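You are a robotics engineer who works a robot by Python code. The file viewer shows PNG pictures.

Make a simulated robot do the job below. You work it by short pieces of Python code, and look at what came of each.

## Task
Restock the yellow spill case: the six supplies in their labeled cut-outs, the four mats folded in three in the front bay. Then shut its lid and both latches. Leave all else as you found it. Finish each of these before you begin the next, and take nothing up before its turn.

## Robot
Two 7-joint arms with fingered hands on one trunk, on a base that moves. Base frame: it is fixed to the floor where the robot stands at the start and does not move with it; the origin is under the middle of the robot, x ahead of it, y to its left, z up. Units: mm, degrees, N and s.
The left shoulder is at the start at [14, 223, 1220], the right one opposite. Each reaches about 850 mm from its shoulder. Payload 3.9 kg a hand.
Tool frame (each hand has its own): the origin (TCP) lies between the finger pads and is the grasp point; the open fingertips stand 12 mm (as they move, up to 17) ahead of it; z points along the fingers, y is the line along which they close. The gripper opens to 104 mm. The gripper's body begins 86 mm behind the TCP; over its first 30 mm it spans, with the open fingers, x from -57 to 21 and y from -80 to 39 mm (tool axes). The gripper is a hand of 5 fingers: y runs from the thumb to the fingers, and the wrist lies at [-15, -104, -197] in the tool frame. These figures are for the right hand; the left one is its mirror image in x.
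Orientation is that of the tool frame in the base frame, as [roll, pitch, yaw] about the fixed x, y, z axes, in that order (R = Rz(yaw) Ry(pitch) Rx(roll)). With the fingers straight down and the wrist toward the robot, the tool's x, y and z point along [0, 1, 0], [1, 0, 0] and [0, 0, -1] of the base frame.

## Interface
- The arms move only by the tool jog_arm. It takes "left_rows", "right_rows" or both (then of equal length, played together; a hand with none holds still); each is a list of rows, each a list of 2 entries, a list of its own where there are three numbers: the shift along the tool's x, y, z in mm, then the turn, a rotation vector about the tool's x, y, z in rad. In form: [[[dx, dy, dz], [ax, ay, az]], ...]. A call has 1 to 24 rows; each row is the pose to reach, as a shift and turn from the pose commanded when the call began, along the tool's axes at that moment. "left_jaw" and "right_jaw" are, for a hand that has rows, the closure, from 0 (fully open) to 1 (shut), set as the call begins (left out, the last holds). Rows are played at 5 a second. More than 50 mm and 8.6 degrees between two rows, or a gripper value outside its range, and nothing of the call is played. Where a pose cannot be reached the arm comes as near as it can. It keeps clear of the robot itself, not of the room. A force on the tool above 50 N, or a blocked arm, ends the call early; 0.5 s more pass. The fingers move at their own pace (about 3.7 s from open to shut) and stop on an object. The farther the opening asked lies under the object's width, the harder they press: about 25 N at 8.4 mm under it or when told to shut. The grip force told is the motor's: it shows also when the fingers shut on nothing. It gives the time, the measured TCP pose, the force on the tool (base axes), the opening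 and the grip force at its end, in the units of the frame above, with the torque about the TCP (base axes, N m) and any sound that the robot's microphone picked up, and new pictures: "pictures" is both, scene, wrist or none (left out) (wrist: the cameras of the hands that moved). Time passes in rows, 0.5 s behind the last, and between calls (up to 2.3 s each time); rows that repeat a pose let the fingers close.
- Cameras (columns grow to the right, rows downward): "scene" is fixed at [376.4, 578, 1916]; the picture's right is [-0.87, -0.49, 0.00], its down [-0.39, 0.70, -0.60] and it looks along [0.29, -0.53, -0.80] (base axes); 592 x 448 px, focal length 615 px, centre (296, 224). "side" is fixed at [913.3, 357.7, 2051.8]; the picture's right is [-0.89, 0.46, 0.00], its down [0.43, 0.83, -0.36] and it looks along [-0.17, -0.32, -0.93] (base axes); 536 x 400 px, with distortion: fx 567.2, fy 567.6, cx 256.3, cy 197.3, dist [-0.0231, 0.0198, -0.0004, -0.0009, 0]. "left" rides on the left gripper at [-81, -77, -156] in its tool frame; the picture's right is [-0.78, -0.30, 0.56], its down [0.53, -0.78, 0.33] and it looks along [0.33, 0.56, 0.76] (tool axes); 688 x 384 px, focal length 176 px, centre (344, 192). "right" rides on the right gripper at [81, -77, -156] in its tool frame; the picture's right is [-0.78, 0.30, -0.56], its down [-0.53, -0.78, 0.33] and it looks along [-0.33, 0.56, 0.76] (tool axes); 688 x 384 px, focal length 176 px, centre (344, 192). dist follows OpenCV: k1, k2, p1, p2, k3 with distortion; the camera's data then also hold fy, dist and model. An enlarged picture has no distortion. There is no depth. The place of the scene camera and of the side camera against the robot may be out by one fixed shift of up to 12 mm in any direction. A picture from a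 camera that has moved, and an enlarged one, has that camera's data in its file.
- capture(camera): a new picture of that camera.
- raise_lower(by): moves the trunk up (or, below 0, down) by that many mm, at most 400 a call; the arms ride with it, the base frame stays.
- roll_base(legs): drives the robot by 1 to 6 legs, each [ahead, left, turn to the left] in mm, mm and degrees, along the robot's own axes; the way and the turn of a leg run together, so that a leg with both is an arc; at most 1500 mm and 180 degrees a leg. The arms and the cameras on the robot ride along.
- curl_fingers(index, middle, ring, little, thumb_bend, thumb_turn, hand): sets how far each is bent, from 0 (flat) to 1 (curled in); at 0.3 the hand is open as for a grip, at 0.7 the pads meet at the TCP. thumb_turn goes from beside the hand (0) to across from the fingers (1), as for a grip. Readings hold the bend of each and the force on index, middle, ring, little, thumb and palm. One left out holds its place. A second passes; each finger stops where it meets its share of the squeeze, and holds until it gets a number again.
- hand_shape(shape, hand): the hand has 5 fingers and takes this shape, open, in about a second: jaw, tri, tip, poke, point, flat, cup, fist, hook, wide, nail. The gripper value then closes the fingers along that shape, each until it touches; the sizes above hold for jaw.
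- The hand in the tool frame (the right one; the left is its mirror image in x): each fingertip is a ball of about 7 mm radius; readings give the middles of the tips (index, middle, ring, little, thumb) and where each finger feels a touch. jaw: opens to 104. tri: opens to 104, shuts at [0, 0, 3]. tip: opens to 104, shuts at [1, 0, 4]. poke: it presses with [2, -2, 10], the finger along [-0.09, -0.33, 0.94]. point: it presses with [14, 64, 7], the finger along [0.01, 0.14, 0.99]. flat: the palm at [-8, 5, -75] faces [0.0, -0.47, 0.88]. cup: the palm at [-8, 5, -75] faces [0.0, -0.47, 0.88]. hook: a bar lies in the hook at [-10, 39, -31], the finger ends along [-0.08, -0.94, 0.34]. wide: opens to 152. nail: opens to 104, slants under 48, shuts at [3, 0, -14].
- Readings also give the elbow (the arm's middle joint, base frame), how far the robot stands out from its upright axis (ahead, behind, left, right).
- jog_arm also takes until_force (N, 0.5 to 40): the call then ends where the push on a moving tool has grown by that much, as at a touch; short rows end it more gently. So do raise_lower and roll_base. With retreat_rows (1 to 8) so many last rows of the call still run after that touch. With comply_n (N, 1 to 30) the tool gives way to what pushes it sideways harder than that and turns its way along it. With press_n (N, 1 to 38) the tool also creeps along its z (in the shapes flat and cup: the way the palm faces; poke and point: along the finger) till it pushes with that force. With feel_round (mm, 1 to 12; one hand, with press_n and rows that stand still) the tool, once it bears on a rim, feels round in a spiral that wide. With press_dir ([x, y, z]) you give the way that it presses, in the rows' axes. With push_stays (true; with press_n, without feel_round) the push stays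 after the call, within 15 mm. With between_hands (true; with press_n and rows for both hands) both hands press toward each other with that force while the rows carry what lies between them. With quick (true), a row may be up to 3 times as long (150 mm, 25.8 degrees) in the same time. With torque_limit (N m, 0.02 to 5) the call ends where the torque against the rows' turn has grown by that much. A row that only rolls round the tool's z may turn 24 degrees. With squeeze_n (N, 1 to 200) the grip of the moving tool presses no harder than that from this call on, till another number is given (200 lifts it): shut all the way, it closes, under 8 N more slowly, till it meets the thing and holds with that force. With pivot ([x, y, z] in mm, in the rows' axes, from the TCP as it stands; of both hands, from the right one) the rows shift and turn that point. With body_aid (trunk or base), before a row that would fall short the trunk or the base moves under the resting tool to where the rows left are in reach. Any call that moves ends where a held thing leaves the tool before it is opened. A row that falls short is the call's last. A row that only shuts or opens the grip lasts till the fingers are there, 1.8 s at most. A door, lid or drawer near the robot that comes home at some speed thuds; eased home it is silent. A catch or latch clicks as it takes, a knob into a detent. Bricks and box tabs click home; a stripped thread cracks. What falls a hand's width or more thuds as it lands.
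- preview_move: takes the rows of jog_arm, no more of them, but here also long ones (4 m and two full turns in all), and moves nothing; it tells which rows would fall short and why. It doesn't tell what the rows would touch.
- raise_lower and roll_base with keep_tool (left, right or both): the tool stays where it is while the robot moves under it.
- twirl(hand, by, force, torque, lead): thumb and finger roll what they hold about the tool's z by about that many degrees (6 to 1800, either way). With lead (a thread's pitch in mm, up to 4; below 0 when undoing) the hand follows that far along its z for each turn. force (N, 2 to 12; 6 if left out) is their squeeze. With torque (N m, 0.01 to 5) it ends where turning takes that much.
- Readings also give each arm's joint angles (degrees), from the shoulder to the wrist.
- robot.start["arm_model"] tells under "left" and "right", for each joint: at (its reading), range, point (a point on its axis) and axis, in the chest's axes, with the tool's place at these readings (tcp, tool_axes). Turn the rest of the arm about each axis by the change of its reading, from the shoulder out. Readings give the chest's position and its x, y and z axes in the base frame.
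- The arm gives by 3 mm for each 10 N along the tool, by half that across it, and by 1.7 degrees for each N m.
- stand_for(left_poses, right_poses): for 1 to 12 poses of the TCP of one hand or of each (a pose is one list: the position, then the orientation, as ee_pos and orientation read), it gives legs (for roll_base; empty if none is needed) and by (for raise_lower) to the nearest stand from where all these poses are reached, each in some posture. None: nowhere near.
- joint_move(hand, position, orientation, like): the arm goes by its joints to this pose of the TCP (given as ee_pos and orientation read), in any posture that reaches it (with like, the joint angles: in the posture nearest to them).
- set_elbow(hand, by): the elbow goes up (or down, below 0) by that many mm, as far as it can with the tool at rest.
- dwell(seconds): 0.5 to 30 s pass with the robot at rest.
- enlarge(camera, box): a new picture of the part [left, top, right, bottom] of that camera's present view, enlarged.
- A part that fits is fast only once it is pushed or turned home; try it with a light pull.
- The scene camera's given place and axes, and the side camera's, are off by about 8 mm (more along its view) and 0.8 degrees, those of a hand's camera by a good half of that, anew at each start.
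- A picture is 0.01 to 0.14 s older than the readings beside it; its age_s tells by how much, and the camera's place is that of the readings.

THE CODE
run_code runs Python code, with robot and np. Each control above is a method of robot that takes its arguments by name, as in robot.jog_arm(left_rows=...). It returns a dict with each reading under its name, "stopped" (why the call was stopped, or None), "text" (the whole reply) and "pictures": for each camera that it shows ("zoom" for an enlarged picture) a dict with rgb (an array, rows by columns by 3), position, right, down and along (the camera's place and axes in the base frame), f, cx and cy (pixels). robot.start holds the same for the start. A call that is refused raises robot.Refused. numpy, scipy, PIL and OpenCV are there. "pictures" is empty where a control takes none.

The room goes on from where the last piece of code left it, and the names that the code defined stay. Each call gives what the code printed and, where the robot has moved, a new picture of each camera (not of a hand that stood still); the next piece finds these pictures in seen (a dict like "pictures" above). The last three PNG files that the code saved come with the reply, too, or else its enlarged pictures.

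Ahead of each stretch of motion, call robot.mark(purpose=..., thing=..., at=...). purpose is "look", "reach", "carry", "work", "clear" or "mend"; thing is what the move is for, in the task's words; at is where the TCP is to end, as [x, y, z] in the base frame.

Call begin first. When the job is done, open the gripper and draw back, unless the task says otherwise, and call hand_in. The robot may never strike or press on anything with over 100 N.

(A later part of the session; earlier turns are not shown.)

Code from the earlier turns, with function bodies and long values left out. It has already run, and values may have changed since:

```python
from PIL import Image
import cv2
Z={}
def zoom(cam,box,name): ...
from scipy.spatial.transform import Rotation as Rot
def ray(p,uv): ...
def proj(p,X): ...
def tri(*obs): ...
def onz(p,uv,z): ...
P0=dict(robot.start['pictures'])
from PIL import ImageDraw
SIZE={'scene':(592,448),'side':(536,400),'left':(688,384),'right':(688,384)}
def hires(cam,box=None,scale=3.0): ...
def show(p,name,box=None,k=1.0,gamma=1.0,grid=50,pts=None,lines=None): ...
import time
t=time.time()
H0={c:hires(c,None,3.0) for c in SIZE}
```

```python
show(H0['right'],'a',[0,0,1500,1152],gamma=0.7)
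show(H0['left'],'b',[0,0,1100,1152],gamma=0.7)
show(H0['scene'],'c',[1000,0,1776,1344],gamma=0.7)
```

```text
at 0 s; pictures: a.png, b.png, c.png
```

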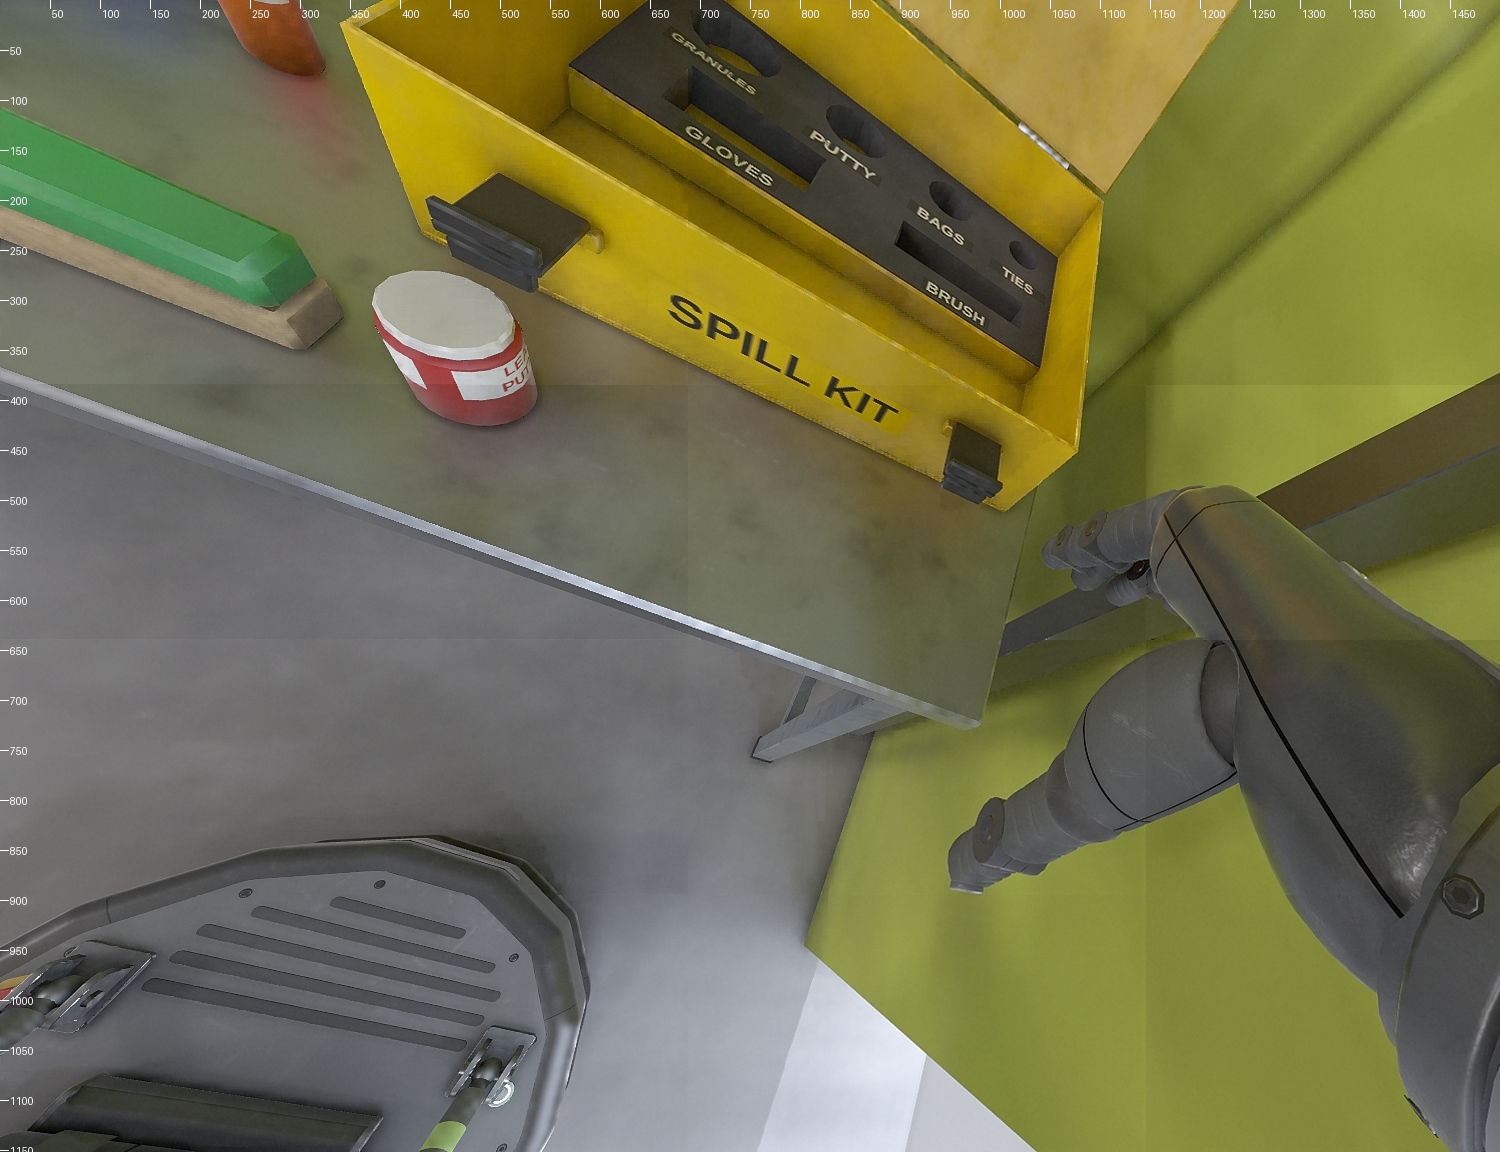

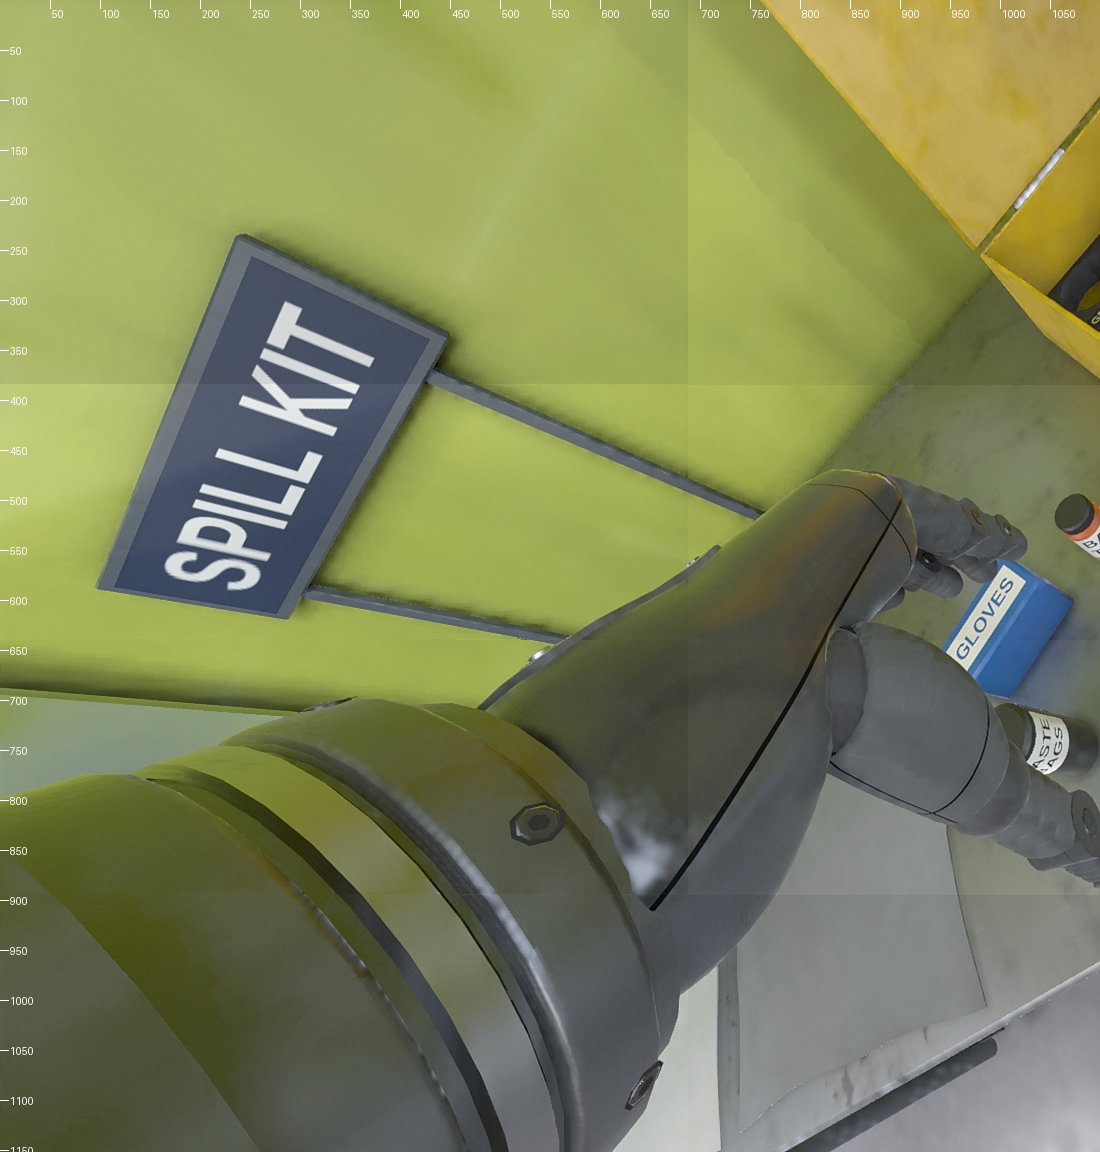

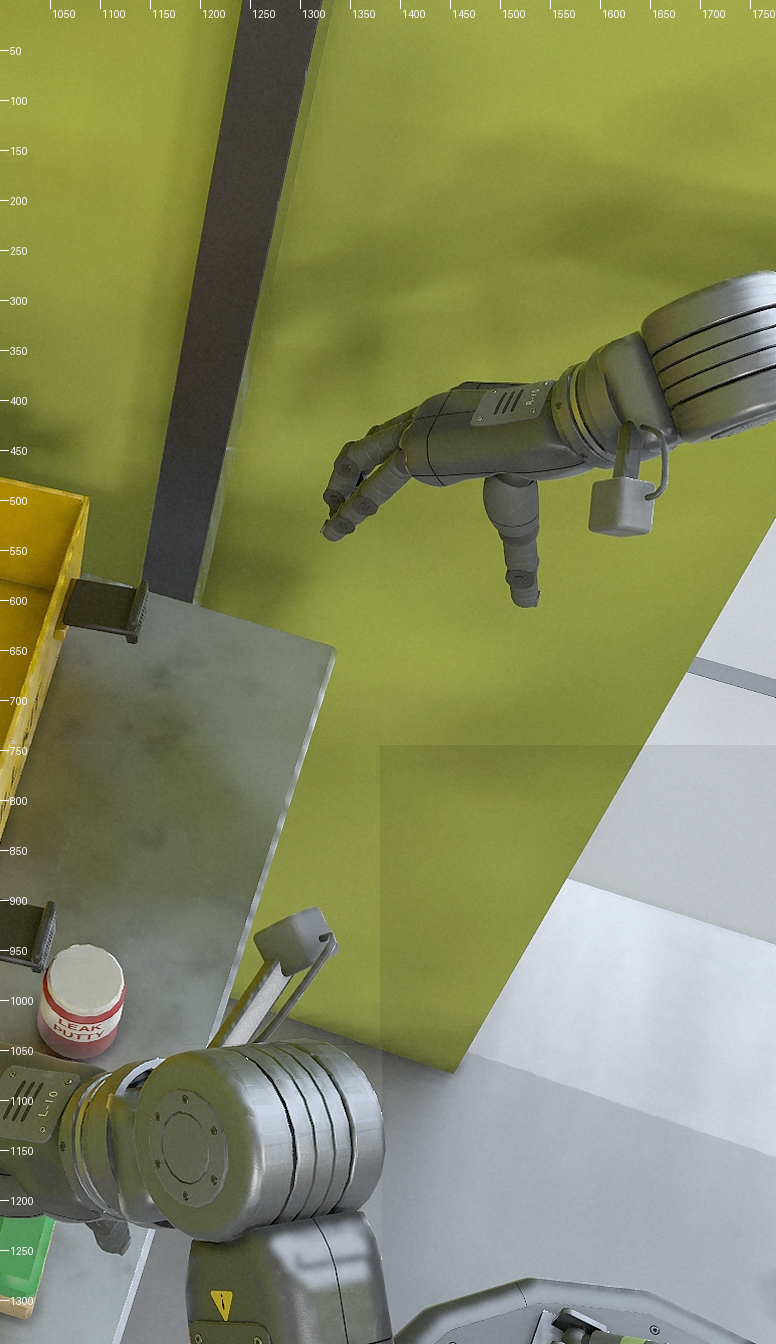

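```python
from scipy.optimize import least_squares
def Rm(rpy): return Rot.from_euler('xyz',rpy,degrees=True).as_matrix()
CORR={c:np.zeros(6) for c in SIZE}   # in camera axes: shift mm, rotvec deg
def camR(p): 
    R=np.array([p['right'],p['down'],p['along']],float).T
    U,_,Vt=np.linalg.svd(R);return U@Vt
def corr(p,c=None):
    c=CORR[p['cam']] if c is None else c
    R=camR(p);R2=R@Rot.from_rotvec(np.radians(c[3:])).as_matrix()
    q=dict(p);q['position']=np.array(p['position'])+R@c[:3]
    q['right'],q['down'],q['along']=R2.T
    return q
V={'S0':H0['scene'],'D0':H0['side'],'L0':H0['left'],'R0':H0['right']}
OBS={
'FL':{'S0':(923,990),'D0':(1022,691),'L0':(1245,441),'R0':(341,22)},
'FR':{'S0':(1089,497),'D0':(660,295),'R0':(1078,452)},
'BL':{'S0':(369,842),'D0':(627,1045),'L0':(981,255)},
'BR':{'S0':(620,392),'D0':(264,571),'R0':(1102,200)},
'FLb':{'L0':(1288,525),'R0':(422,233)},
'foFR':{'S0':(868,523),'D0':(508,465),'R0':(1040,367)},
'foBR':{'S0':(633,469),'D0':(301,608),'R0':(1058,257)},
'brFL':{'S0':(751,685),'D0':(600,654),'L0':(1328,141),'R0':(894,243)},
'brBL':{'S0':(697,672),'D0':(559,682),'L0':(1291,135),'R0':(903,221)},
'brFR':{'S0':(811,543),'D0':(493,520),'R0':(1016,323)},
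'tab':{'S0':(1336,650),'D0':(841,230),'R0':(981,725)},
'putty':{'S0':(1085,977),'D0':(1036,581),'L0':(1504,479),'R0':(444,310)},
'ties':{'S0':(754,1128),'D0':(1031,873),'L0':(1074,513)},
}
SIG={'scene':(9,0.6),'side':(9,0.6),'left':(3,0.35),'right':(3,0.35)}
def BA(OBS,V,extra=None,pxs=1.0,verbose=True):
    names=list(OBS);cams=list(SIZE)
    X0=np.array([tri(*[(corr(V[v]),uv) for v,uv in OBS[n].items()])[0] for n in names])
    x0=np.r_[np.concatenate([CORR[c] for c in cams]),X0.ravel()]
    byv={}
    for i,n in enumerate(names):
        for v,uv in OBS[n].items(): byv.setdefault(v,[]).append((i,uv))
    def res(x):
        C={c:x[6*i:6*i+6] for i,c in enumerate(cams)};X=x[24:].reshape(-1,3);r=[]
        for v,l in byv.items():
            q=corr(V[v],C[V[v]['cam']])
            r.append(((proj(q,X[[a for a,b in l]])-np.array([b for a,b in l]))/pxs).ravel())
        for c in cams: r.append(C[c][:3]/SIG[c][0]);r.append(C[c][3:]/SIG[c][1])
        if extra: r.append(np.array(extra(dict(zip(names,X)),C)).ravel())
        return np.concatenate(r)
    o=least_squares(res,x0,loss='soft_l1',f_scale=2)
    for i,c in enumerate(cams): CORR[c]=o.x[6*i:6*i+6]
    X=dict(zip(names,o.x[24:].reshape(-1,3)))
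    if verbose:
        for c in cams: print(c,np.round(CORR[c],2).tolist())
        for n in names: print(n,X[n],{v:np.round(proj(corr(V[v]),X[n])-uv,1).tolist() for v,uv in OBS[n].items()})
    return X
def ex(X,C):
    z=[X[k][2] for k in('FL','FR','BL','BR')];z2=[X[k][2] for k in('foFR','foBR','brFL','brBL','brFR')]
    return list((z-np.mean(z))/0.7)+list((z2-np.mean(z2))/0.7)+[(X['tab'][2]-X['FLb'][2])/2]+list((X['FL']-X['FLb'])[:2]/1)
X=BA(OBS,V,ex)
```

```text
scene [4.44, 6.5, 17.1, 0.1, 0.12, -0.52]
side [-13.71, 0.85, -7.16, -0.17, 0.82, -0.73]
left [0.1, 1.0, 0.97, -0.26, -0.16, -0.06]
right [0.92, -0.1, -1.98, -0.01, 0.03, 0.56]
FL [593.6 128.1 950.4] {'S0': [1.7, 1.8], 'D0': [0.0, 1.9], 'L0': [0.7, -2.0], 'R0': [0.1, -0.3]}
FR [ 678.2 -264.1  950. ] {'S0': [0.2, 0.7], 'D0': [0.1, -0.2], 'R0': [1.0, -0.7]}
BL [931.9 206.8 950.6] {'S0': [-0.1, 1.2], 'D0': [-2.8, -16.4], 'L0': [-3.5, 2.1]}
BR [1021.  -187.8  950.5] {'S0': [-0.6, -0.5], 'D0': [0.7, 0.4], 'R0': [0.4, 0.9]}
FLb [592.8 127.9 842.2] {'L0': [-0.8, -0.5], 'R0': [-0.1, 0.4]}
foFR [ 831.9 -224.   875.5] {'S0': [1.3, 1.5], 'D0': [-2.1, -0.2], 'R0': [-0.3, -0.7]}
foBR [1014.9 -184.7  875.5] {'S0': [1.5, -0.3], 'D0': [-0.6, 1.1], 'R0': [-0.5, -0.0]}
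brFL [831.7 -54.4 874.8] {'S0': [-3.1, -1.1], 'D0': [0.8, -1.6], 'L0': [0.8, 0.3], 'R0': [-1.0, -0.5]}
brBL [868.5 -46.7 874.4] {'S0': [0.3, -1.0], 'D0': [0.6, 1.0], 'L0': [0.8, -0.4], 'R0': [-0.2, -1.2]}
brFR [ 859.5 -185.4  876.2] {'S0': [-0.5, 1.0], 'D0': [0.2, 0.9], 'R0': [2.1, 2.3]}
tab [ 491.8 -313.3  842.1] {'S0': [-0.2, -0.6], 'D0': [-0.3, -0.5], 'R0': [-1.2, 0.2]}
putty [526.   48.8 903.1] {'S0': [-0.5, -1.4], 'D0': [1.0, -0.7], 'L0': [-0.5, 0.8], 'R0': [0.2, 0.3]}
ties [643.3 235.5 920.6] {'S0': [-0.5, -0.8], 'D0': [0.8, 0.4], 'L0': [0.6, 0.4]}
at 0 s; pictures: none, as the robot has not moved
```

```python
OBS['BLb']={'D0':(627,1045),'S0':(405,931)}
del OBS['BL']['D0']
X=BA(OBS,V,ex,verbose=False)
def rect(p,O,u,v,nu,nv,step,c=True):
    q=corr(p) if c else p
    a,b=np.meshgrid((np.arange(nu)-(nu-1)/2)*step,(np.arange(nv)-(nv-1)/2)*step)
    Pn=np.array(O)+a[...,None]*np.array(u)+b[...,None]*np.array(v)
    uv=proj(q,Pn.reshape(-1,3)).reshape(nv,nu,2)-0.5
    beh=((Pn-q['position'])@q['along'])<=0
    uv[beh]=-10
    return cv2.remap(p['rgb'],uv[...,0].astype(np.float32),uv[...,1].astype(np.float32),cv2.INTER_CUBIC)
def top(p,xr,yr,z,step=0.5,gamma=0.7,grid=50,name=None,marks=None,lines=None):
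    # picture: up=+x, left=+y
    nu=int((yr[1]-yr[0])/step);nv=int((xr[1]-xr[0])/step)
    im=rect(p,[(xr[0]+xr[1])/2,(yr[0]+yr[1])/2,z],[0,-1,0],[-1,0,0],nu,nv,step)
    im=(255*(im/255.)**gamma).astype(np.uint8)
    I=Image.fromarray(im);d=ImageDraw.Draw(I)
    f=lambda q:((yr[1]-q[1])/step,(xr[1]-q[0])/step)
    if grid:
        for x in range(int(np.ceil(xr[0]/grid))*grid,int(xr[1]),grid):
            Y=(xr[1]-x)/step;d.line([0,Y,8,Y],fill='white');d.text((10,Y-5),str(x),fill='white')
            for y in range(int(np.ceil(yr[0]/grid))*grid,int(yr[1]),grid):
                Xx=(yr[1]-y)/step;d.line([Xx-2,Y,Xx+2,Y],fill='cyan');d.line([Xx,Y-2,Xx,Y+2],fill='cyan')
        for y in range(int(np.ceil(yr[0]/grid))*grid,int(yr[1]),grid):
            Xx=(yr[1]-y)/step;d.line([Xx,0,Xx,8],fill='white');d.text((Xx+2,8),str(y),fill='white')
    for q in (marks or []):
        a,b=f(q);d.line([a-5,b,a+5,b],fill='magenta');d.line([a,b-5,a,b+5],fill='magenta')
    for L in (lines or []): d.line([f(q) for q in L],fill='magenta')
    if name:I.save(name+'.png')
    return I
def hcat(L,name,vert=False):
    if vert:
        I=Image.new('RGB',(max(i.width for i in L),sum(i.height for i in L)));y=0
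        for i in L: I.paste(i,(0,y));y+=i.height
    else:
        I=Image.new('RGB',(sum(i.width for i in L),max(i.height for i in L)));x=0
        for i in L: I.paste(i,(x,0));x+=i.width
    if name: I.save(name+'.png')
    return I
T=[top(V[v],(720,1040),(-260,220),875,0.6) for v in V]
hcat([hcat(T[:2],None),hcat(T[2:],None)],'a',True)
```

```text
at 0 s; pictures: a.png
```

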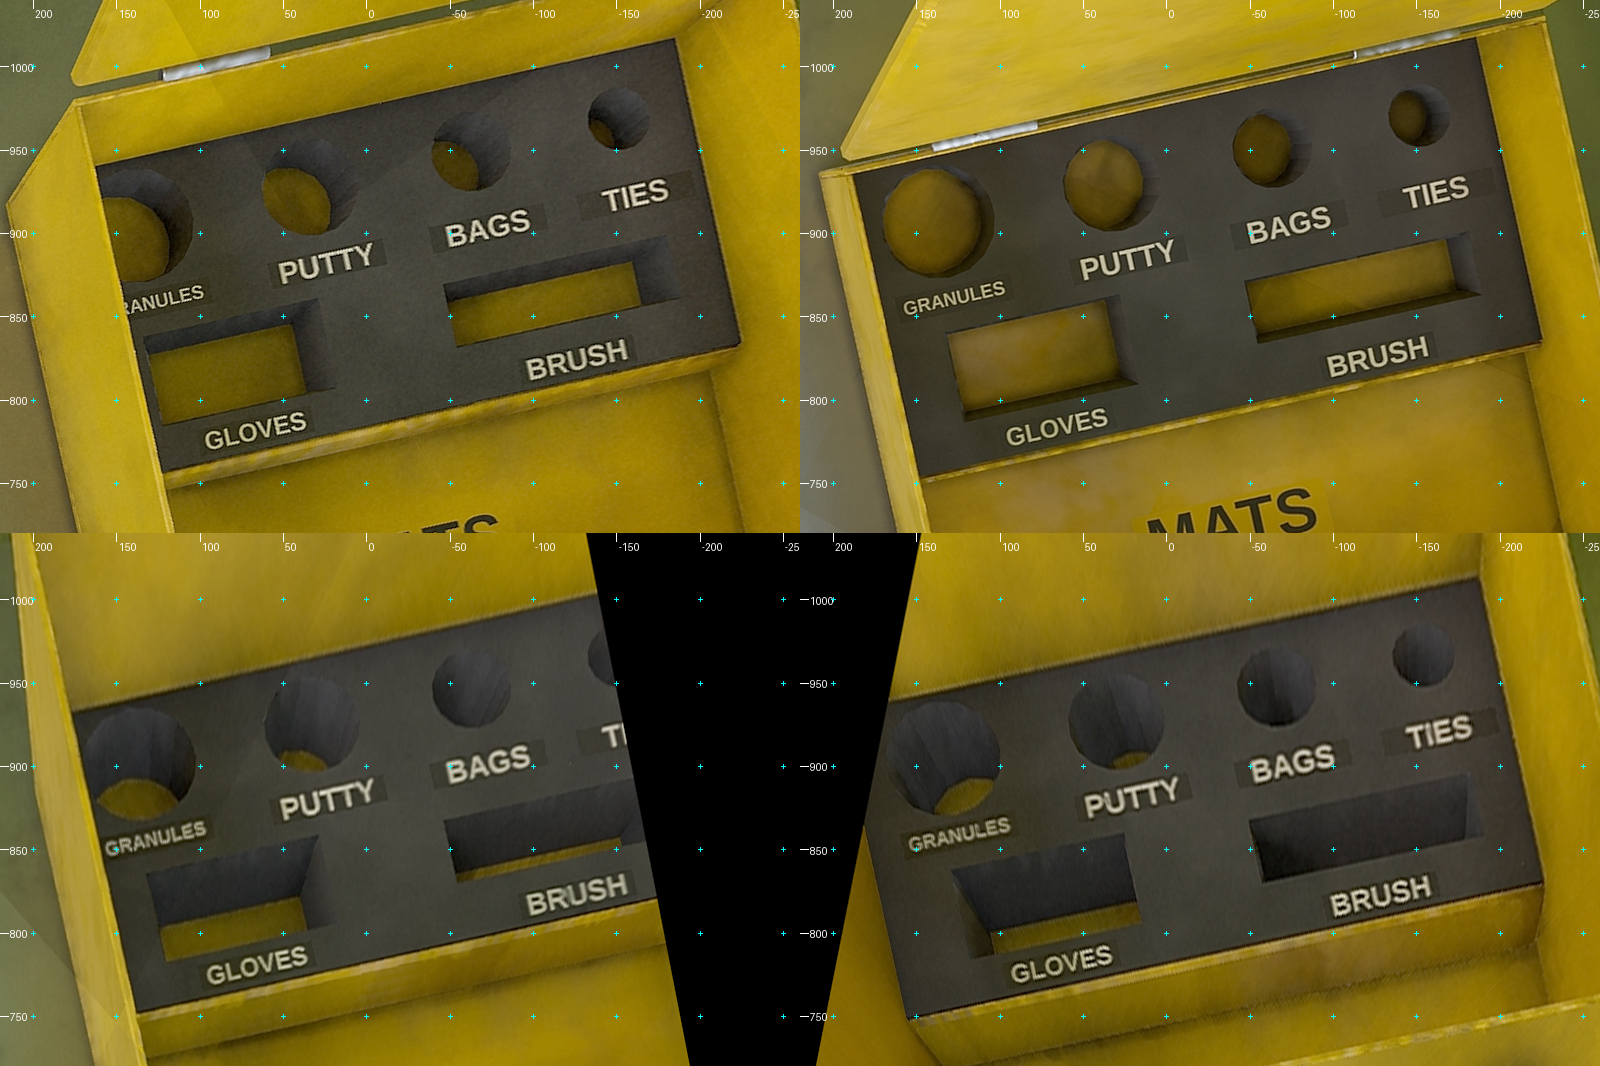

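```python
ang=np.radians(12.6)
EX=np.array([np.cos(ang),np.sin(ang),0]);EY=np.array([-np.sin(ang),np.cos(ang),0]);EZ=np.array([0,0,1.])
def gray(a): return cv2.cvtColor(a,cv2.COLOR_RGB2GRAY).astype(np.float32)
def match(O,u,v,su,sv,ref,others,step=0.4,srch=10,minc=0.7,blur=1.0):
    nu=int(su/step)|1;nv=int(sv/step)|1;m=int(srch/step)
    T=cv2.GaussianBlur(gray(rect(V[ref],O,u,v,nu,nv,step)),(0,0),blur)
    out={ref:tuple(proj(corr(V[ref]),O))};info={}
    for o in others:
        I=cv2.GaussianBlur(gray(rect(V[o],O,u,v,nu+2*m,nv+2*m,step)),(0,0),blur)
        R=cv2.matchTemplate(I,T,cv2.TM_CCOEFF_NORMED);_,c,_,(a,b)=cv2.minMaxLoc(R)
        if c<minc or a in(0,2*m) or b in(0,2*m): info[o]=('no',round(c,2));continue
        da=(R[b,a-1]-R[b,a+1])/(2*(R[b,a-1]-2*R[b,a]+R[b,a+1]));db=(R[b-1,a]-R[b+1,a])/(2*(R[b-1,a]-2*R[b,a]+R[b+1,a]))
        d=np.array([a+da-m,b+db-m])*step
        out[o]=tuple(proj(corr(V[o]),np.array(O)+d[0]*np.array(u)+d[1]*np.array(v)));info[o]=(np.round(d,1).tolist(),round(c,2))
    return out,info
LAB={'TIES':([924,-161,876],46,22),'BAGS':([903,-73,876],56,24),'PUTTY':([883,24,876],62,24),'GRAN':([861,120,876],44,16),'GLOVES':([783,66,876],66,20),'BRUSH':([825,-126,876],66,22)}
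def addlabels(views,ref='D0'):
    for n,(O,su,sv) in LAB.items():
        o,i=match(np.array(O,float),-EY,-EX,su,sv,ref,views);print(n,i)
        OBS.setdefault('t'+n,{}).update(o)
addlabels(['S0','L0','R0'])
o,i=match(np.array([725,-45,846.]),-EY,-EX,110,44,'D0',['S0','L0']);print(i);OBS['tMATS']=o
FC=(X['FL']+X['FR'])/2
for k,dy in enumerate((45,-45)):
    o,i=match(np.array([FC[0],FC[1],885])+dy*EY,-EY,-EZ,80,40,'R0',['L0']);print(i);OBS['tSP%d'%k]=o
OBS={k:v for k,v in OBS.items() if len(v)>1}
def ex(X,C):
    z=np.array([X[k][2] for k in('FL','FR','BL','BR')]);z2=np.array([X['t'+k][2] for k in LAB])
    return list((z-np.mean(z))/0.7)+list((z2-np.mean(z2))/0.2)+[(X['tab'][2]-X['FLb'][2])/2]+list((X['FL']-X['FLb'])[:2]/1)
X=BA(OBS,V,ex)
```

```text
TIES {'S0': ([-1.2000000476837158, 2.0999999046325684], 0.99), 'L0': ('no', 0.33), 'R0': ([1.0, 6.099999904632568], 0.94)}
BAGS {'S0': ([-1.5, 2.200000047683716], 0.98), 'L0': ([-1.899999976158142, 5.0], 0.95), 'R0': ([1.7000000476837158, 5.5], 0.95)}
PUTTY {'S0': ([-1.600000023841858, 2.4000000953674316], 0.99), 'L0': ([-1.2999999523162842, 5.400000095367432], 0.95), 'R0': ([2.5, 5.0], 0.95)}
GRAN {'S0': ([-1.600000023841858, 2.5999999046325684], 0.98), 'L0': ([-0.5, 5.900000095367432], 0.9), 'R0': ([3.200000047683716, 4.5], 0.91)}
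GLOVES {'S0': ([-1.7000000476837158, 2.4000000953674316], 0.99), 'L0': ([-1.0, 4.400000095367432], 0.95), 'R0': ([2.799999952316284, 4.599999904632568], 0.95)}
BRUSH {'S0': ([-1.399999976158142, 2.200000047683716], 0.98), 'L0': ([-1.899999976158142, 3.9000000953674316], 0.95), 'R0': ([1.100000023841858, 5.5], 0.96)}
{'S0': ([-0.800000011920929, 1.399999976158142], 0.99), 'L0': ([-0.30000001192092896, 0.8999999761581421], 0.86)}
{'L0': ([1.5, 0.20000000298023224], 0.96)}
{'L0': ([2.700000047683716, -0.0], 0.98)}
scene [7.1, 3.87, 14.82, 0.01, -0.06, -0.3]
side [-1.04, 4.78, -11.16, -0.05, 0.16, -0.69]
left [0.62, 0.51, 1.28, -0.23, -0.36, 0.25]
right [1.18, -0.4, -1.57, -0.16, 0.11, 0.45]
FL [594.9 128.4 947.9] {'S0': [1.8, 3.6], 'D0': [-1.1, 1.5], 'L0': [0.9, -1.2], 'R0': [0.2, -0.6]}
FR [ 679.9 -265.9  947.7] {'S0': [0.1, 0.4], 'D0': [0.1, 0.1], 'R0': [0.6, -0.2]}
BL [937.6 204.  947.5] {'S0': [0.3, -0.9], 'L0': [-1.0, 0.8]}
BR [1024.7 -189.8  948.1] {'S0': [-1.1, 0.4], 'D0': [0.6, -0.0], 'R0': [1.0, 1.1]}
FLb [594.4 128.4 838.4] {'L0': [-0.4, -0.0], 'R0': [0.1, 0.3]}
foFR [ 834.5 -225.8  873.5] {'S0': [1.3, 1.2], 'D0': [-1.4, -0.2], 'R0': [0.0, -1.1]}
foBR [1018.9 -186.7  872.9] {'S0': [1.1, -0.1], 'D0': [-0.4, 0.8], 'R0': [0.1, -0.4]}
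brFL [834.4 -55.7 871.4] {'S0': [-2.7, 0.0], 'D0': [0.3, -2.0], 'L0': [0.5, 0.3], 'R0': [-0.6, 0.1]}
brBL [871.6 -48.1 870.7] {'S0': [0.5, 0.3], 'D0': [-0.2, 0.8], 'L0': [0.5, -0.1], 'R0': [0.3, -0.4]}
brFR [ 862.  -186.4  875.7] {'S0': [-0.7, 0.3], 'D0': [1.0, 0.4], 'R0': [2.7, 0.4]}
tab [ 493.3 -316.8  837.1] {'S0': [0.1, -1.7], 'D0': [-0.0, 0.1], 'R0': [-1.4, 0.1]}
putty [527.1  48.7 900.4] {'S0': [-0.2, -0.3], 'D0': [1.2, -0.9], 'L0': [-0.6, 0.2], 'R0': [0.4, 0.1]}
ties [644.9 236.3 920.2] {'S0': [-0.3, -0.1], 'D0': [0.0, -0.3], 'L0': [0.0, 0.3]}
BLb [938.1 204.5 837.7] {'D0': [0.0, 0.5], 'S0': [0.4, -0.3]}
tTIES [ 924.9 -163.4  870.9] {'D0': [-0.2, -0.2], 'S0': [-0.1, 0.2], 'R0': [-0.2, 0.1]}
tBAGS [903.8 -74.8 870.9] {'D0': [-0.1, -0.1], 'S0': [-0.0, -0.0], 'L0': [-0.2, -0.1], 'R0': [-0.3, 0.2]}
tPUTTY [883.6  22.6 870.9] {'D0': [-0.0, -0.2], 'S0': [-0.1, -0.3], 'L0': [-0.2, -0.1], 'R0': [-0.6, 0.2]}
tGRAN [861.5 119.1 870.9] {'D0': [-0.1, -0.3], 'S0': [-0.2, -0.6], 'L0': [-0.3, -0.1], 'R0': [-0.9, 0.2]}
tGLOVES [783.1  65.  870.9] {'D0': [-0.0, -0.1], 'S0': [-0.3, -0.5], 'L0': [0.2, -0.0], 'R0': [-0.7, 0.1]}
tBRUSH [ 825.3 -128.1  870.9] {'D0': [-0.1, -0.1], 'S0': [-0.2, 0.0], 'L0': [-0.0, 0.1], 'R0': [-0.1, 0.3]}
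tMATS [725.1 -45.5 843.2] {'D0': [0.3, 0.1], 'S0': [-0.5, -0.2], 'L0': [0.3, 0.1]}
tSP0 [626.5 -25.2 885.1] {'R0': [0.0, -0.0], 'L0': [0.0, 0.0]}
tSP1 [ 645.5 -113.   886.2] {'R0': [0.1, -0.1], 'L0': [0.1, 0.1]}
at 0 s; pictures: none, as the robot has not moved
```

```python
d=X['FL']-X['FR'];d2=X['BL']-X['BR'];d3=X['BR']-X['FR'];d4=X['BL']-X['FL']
print([np.linalg.norm(k) for k in(d,d2,d3,d4)],np.degrees([np.arctan2(-d[0],d[1]),np.arctan2(-d2[0],d2[1]),np.arctan2(d3[1],d3[0]),np.arctan2(d4[1],d4[0])]))
ang=np.radians(12.35)
EX=np.array([np.cos(ang),np.sin(ang),0]);EY=np.array([-np.sin(ang),np.cos(ang),0])
CC=np.mean([X[k] for k in('FL','FR','BL','BR')],0);CC[2]=0;print(CC)
def C2W(a,b,z=0): return CC+a*EX+b*EY+z*EZ
def W2C(P): P=np.array(P,float)-CC; return np.array([P@EX,P@EY,P[2]])
def ctop(p,xr,yr,z,step=0.5,gamma=0.7,grid=20,name=None,marks=None,lines=None):
    nu=int((yr[1]-yr[0])/step);nv=int((xr[1]-xr[0])/step)
    im=rect(p,C2W((xr[0]+xr[1])/2,(yr[0]+yr[1])/2,z),-EY,-EX,nu,nv,step)
    im=(255*(im/255.)**gamma).astype(np.uint8)
    I=Image.fromarray(im);d=ImageDraw.Draw(I)
    f=lambda q:((yr[1]-q[1])/step,(xr[1]-q[0])/step)
    for x in range(int(np.ceil(xr[0]/grid))*grid,int(xr[1]),grid):
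        Y=(xr[1]-x)/step;d.line([0,Y,8,Y],fill='white');d.text((10,Y-5),str(x),fill='white')
    for y in range(int(np.ceil(yr[0]/grid))*grid,int(yr[1]),grid):
        Xx=(yr[1]-y)/step;d.line([Xx,0,Xx,8],fill='white');d.text((Xx+2,8),str(y),fill='white')
    for q in (marks or []):
        a,b=f(q);d.line([a-5,b,a+5,b],fill='magenta');d.line([a,b-5,a,b+5],fill='magenta')
    for L in (lines or []): d.line([f(q) for q in L],fill='magenta')
    if name:I.save(name+'.png')
    return I
ctop(V['D0'],(-50,190),(-210,210),871,0.25,gamma=0.5,name='a')
ctop(V['S0'],(-50,190),(-210,210),871,0.25,gamma=0.5,name='b')
ctop(V['R0'],(-50,190),(-210,210),871,0.25,gamma=0.5,name='c')
```

```text
[np.float64(403.3510531920769), np.float64(403.3132770213621), np.float64(353.16493001149274), np.float64(350.89198684188665)] [12.2 12.5 12.5 12.4]
[809.3 -30.8   0. ]
at 0 s; pictures: a.png, b.png, c.png
```

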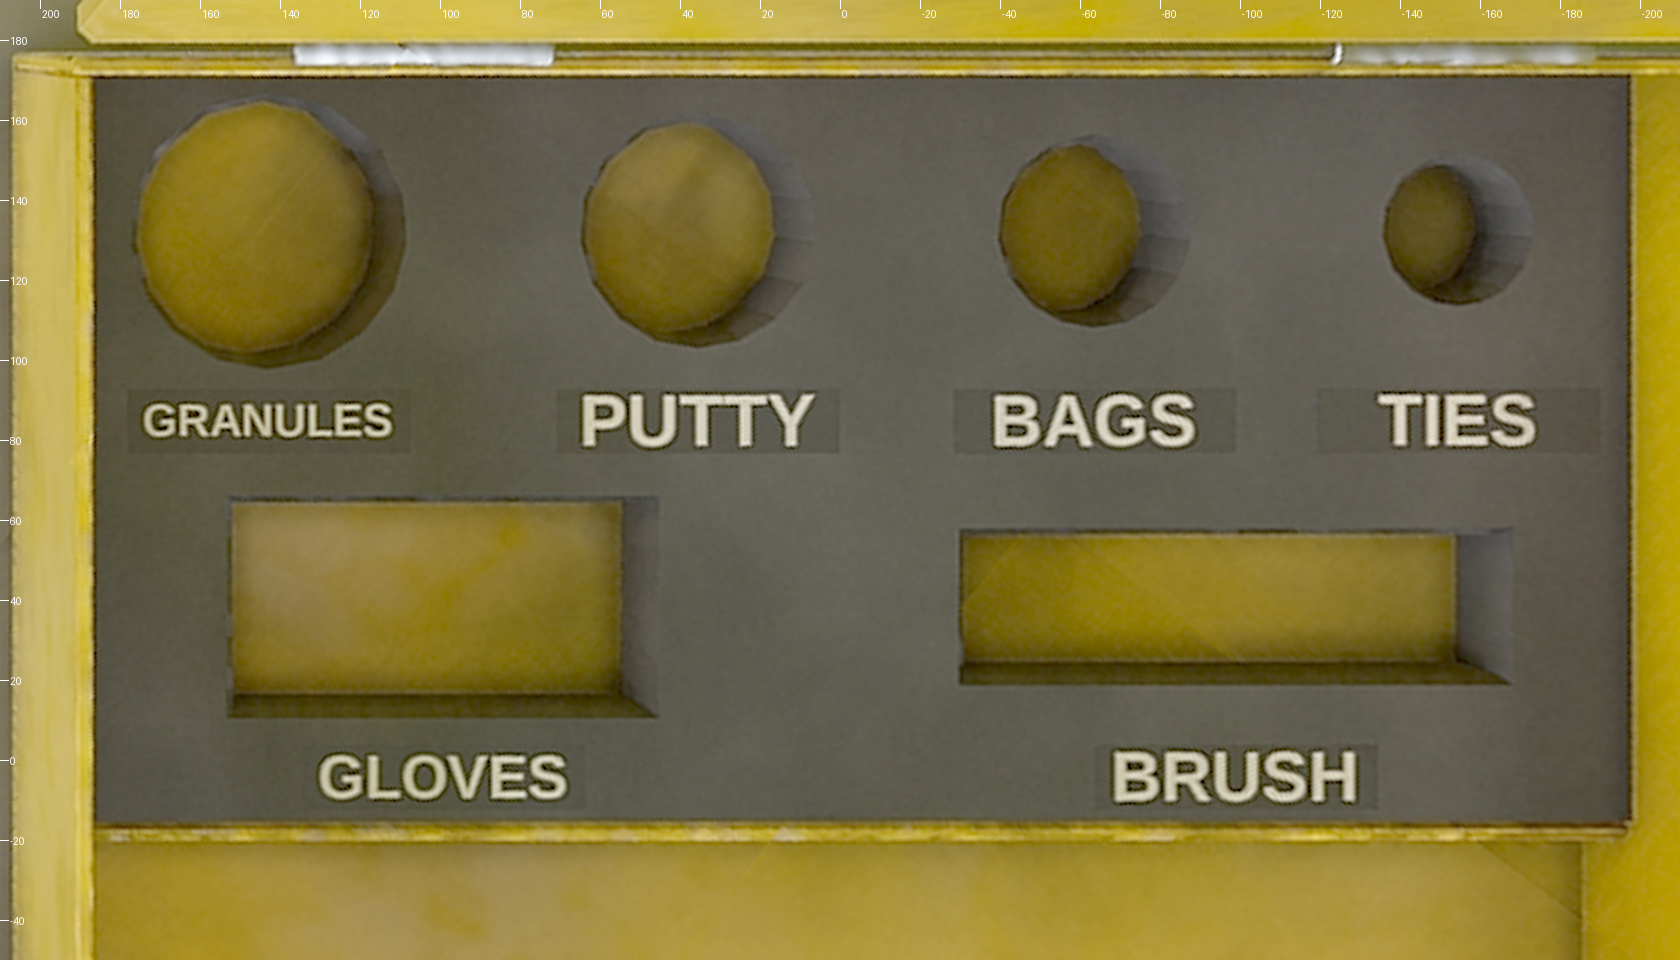

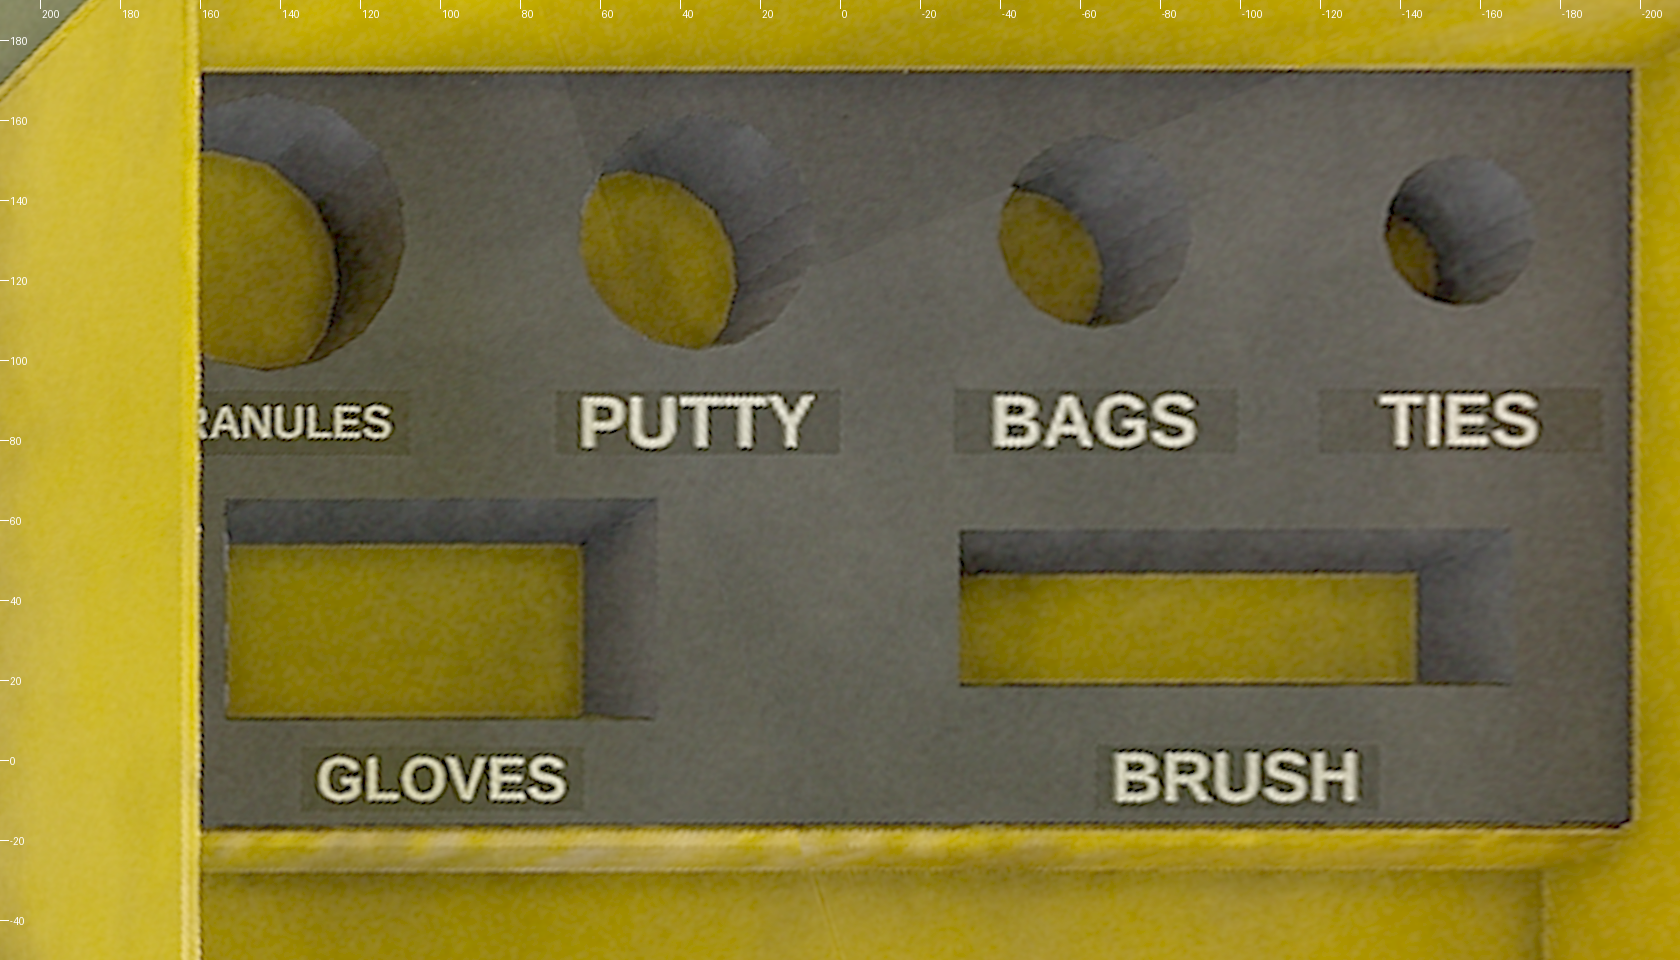

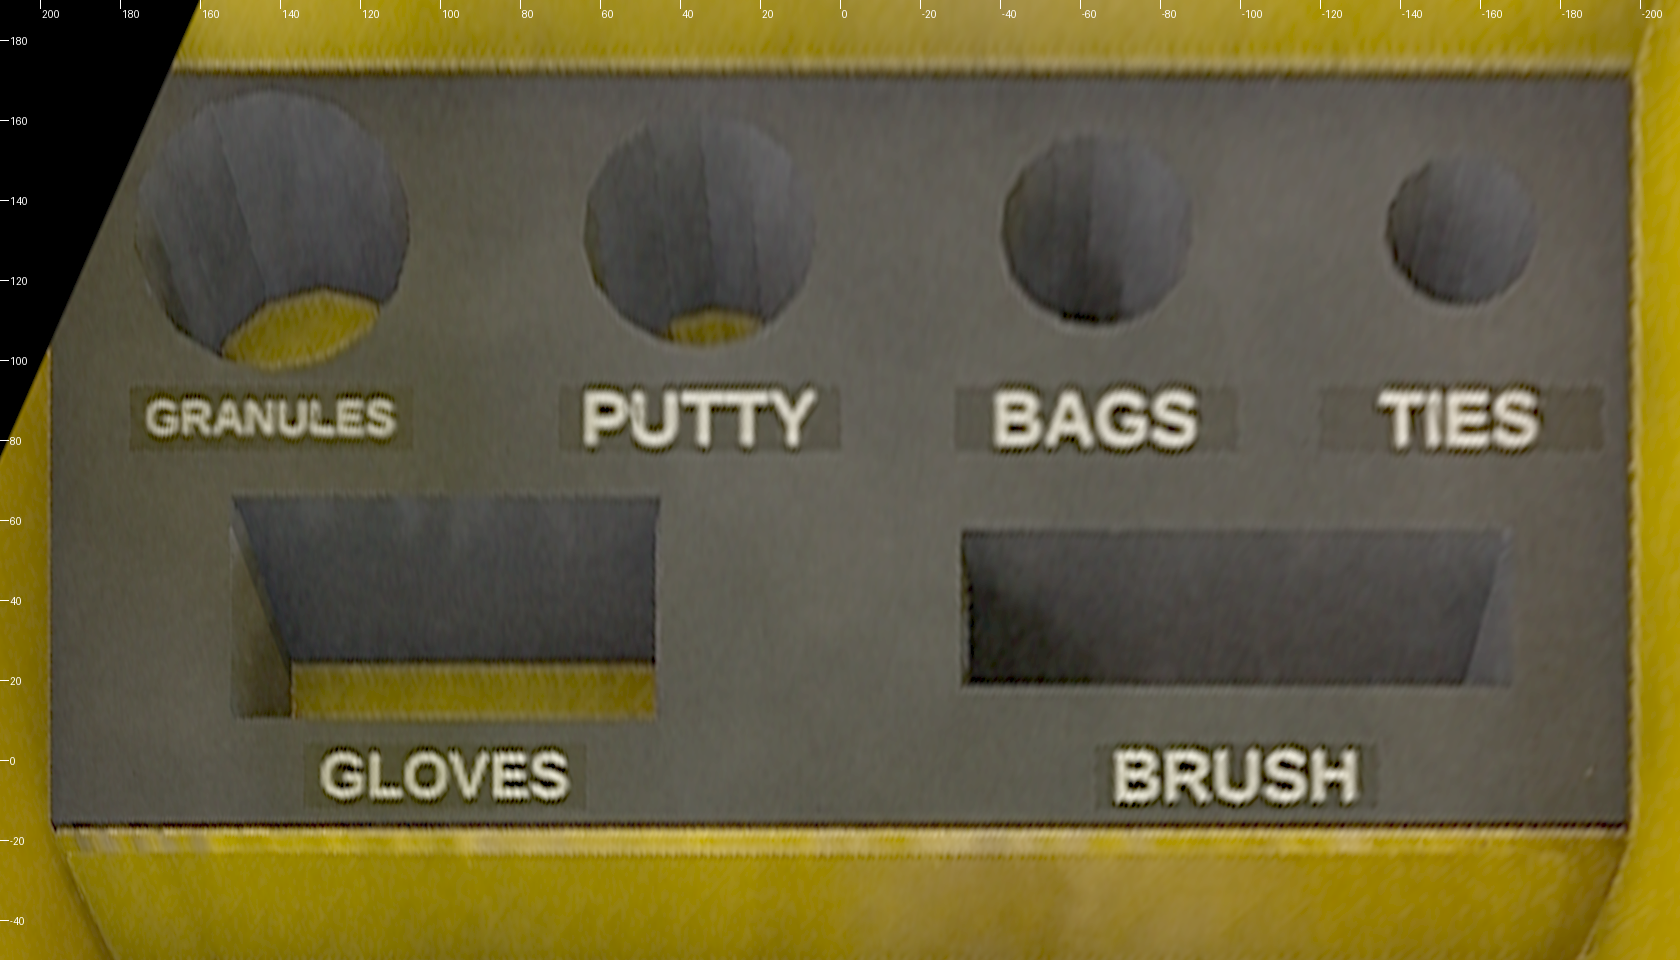

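```python
HOLE={'gran':(132,142.8),'putty':(132,35.5),'bags':(132,-63.5),'ties':(132,-154.8),'gloves':(38.2,99.5),'brush':(38.3,-99)}
for k,v in HOLE.items(): print(k,C2W(*v,871))
def crop(v,c,r,k=3,gamma=0.6,**kw): return show(V[v],None,[c[0]-r,c[1]-r,c[0]+r,c[1]+r],k,gamma,grid=20,**kw)
hcat([hcat([crop('D0',(1120,1020),110),crop('S0',(680,1280),110)],None),hcat([crop('L0',(1030,650),130),crop('D0',(1240,935),70),crop('S0',(370,1280),80)],None)],'a',True)
hcat([hcat([crop('D0',(1140,720),110),crop('S0',(1020,1260),110)],None),hcat([crop('L0',(1310,660),130),crop('R0',(200,230),200,2)],None)],'b',True)
```

```text
gran [907.7 136.9 871. ]
putty [930.6  32.1 871. ]
bags [951.8 -64.6 871. ]
ties [ 971.3 -153.8  871. ]
gloves [825.3  74.5 871. ]
brush [ 867.9 -119.4  871. ]
at 0 s; pictures: a.png, b.png
```

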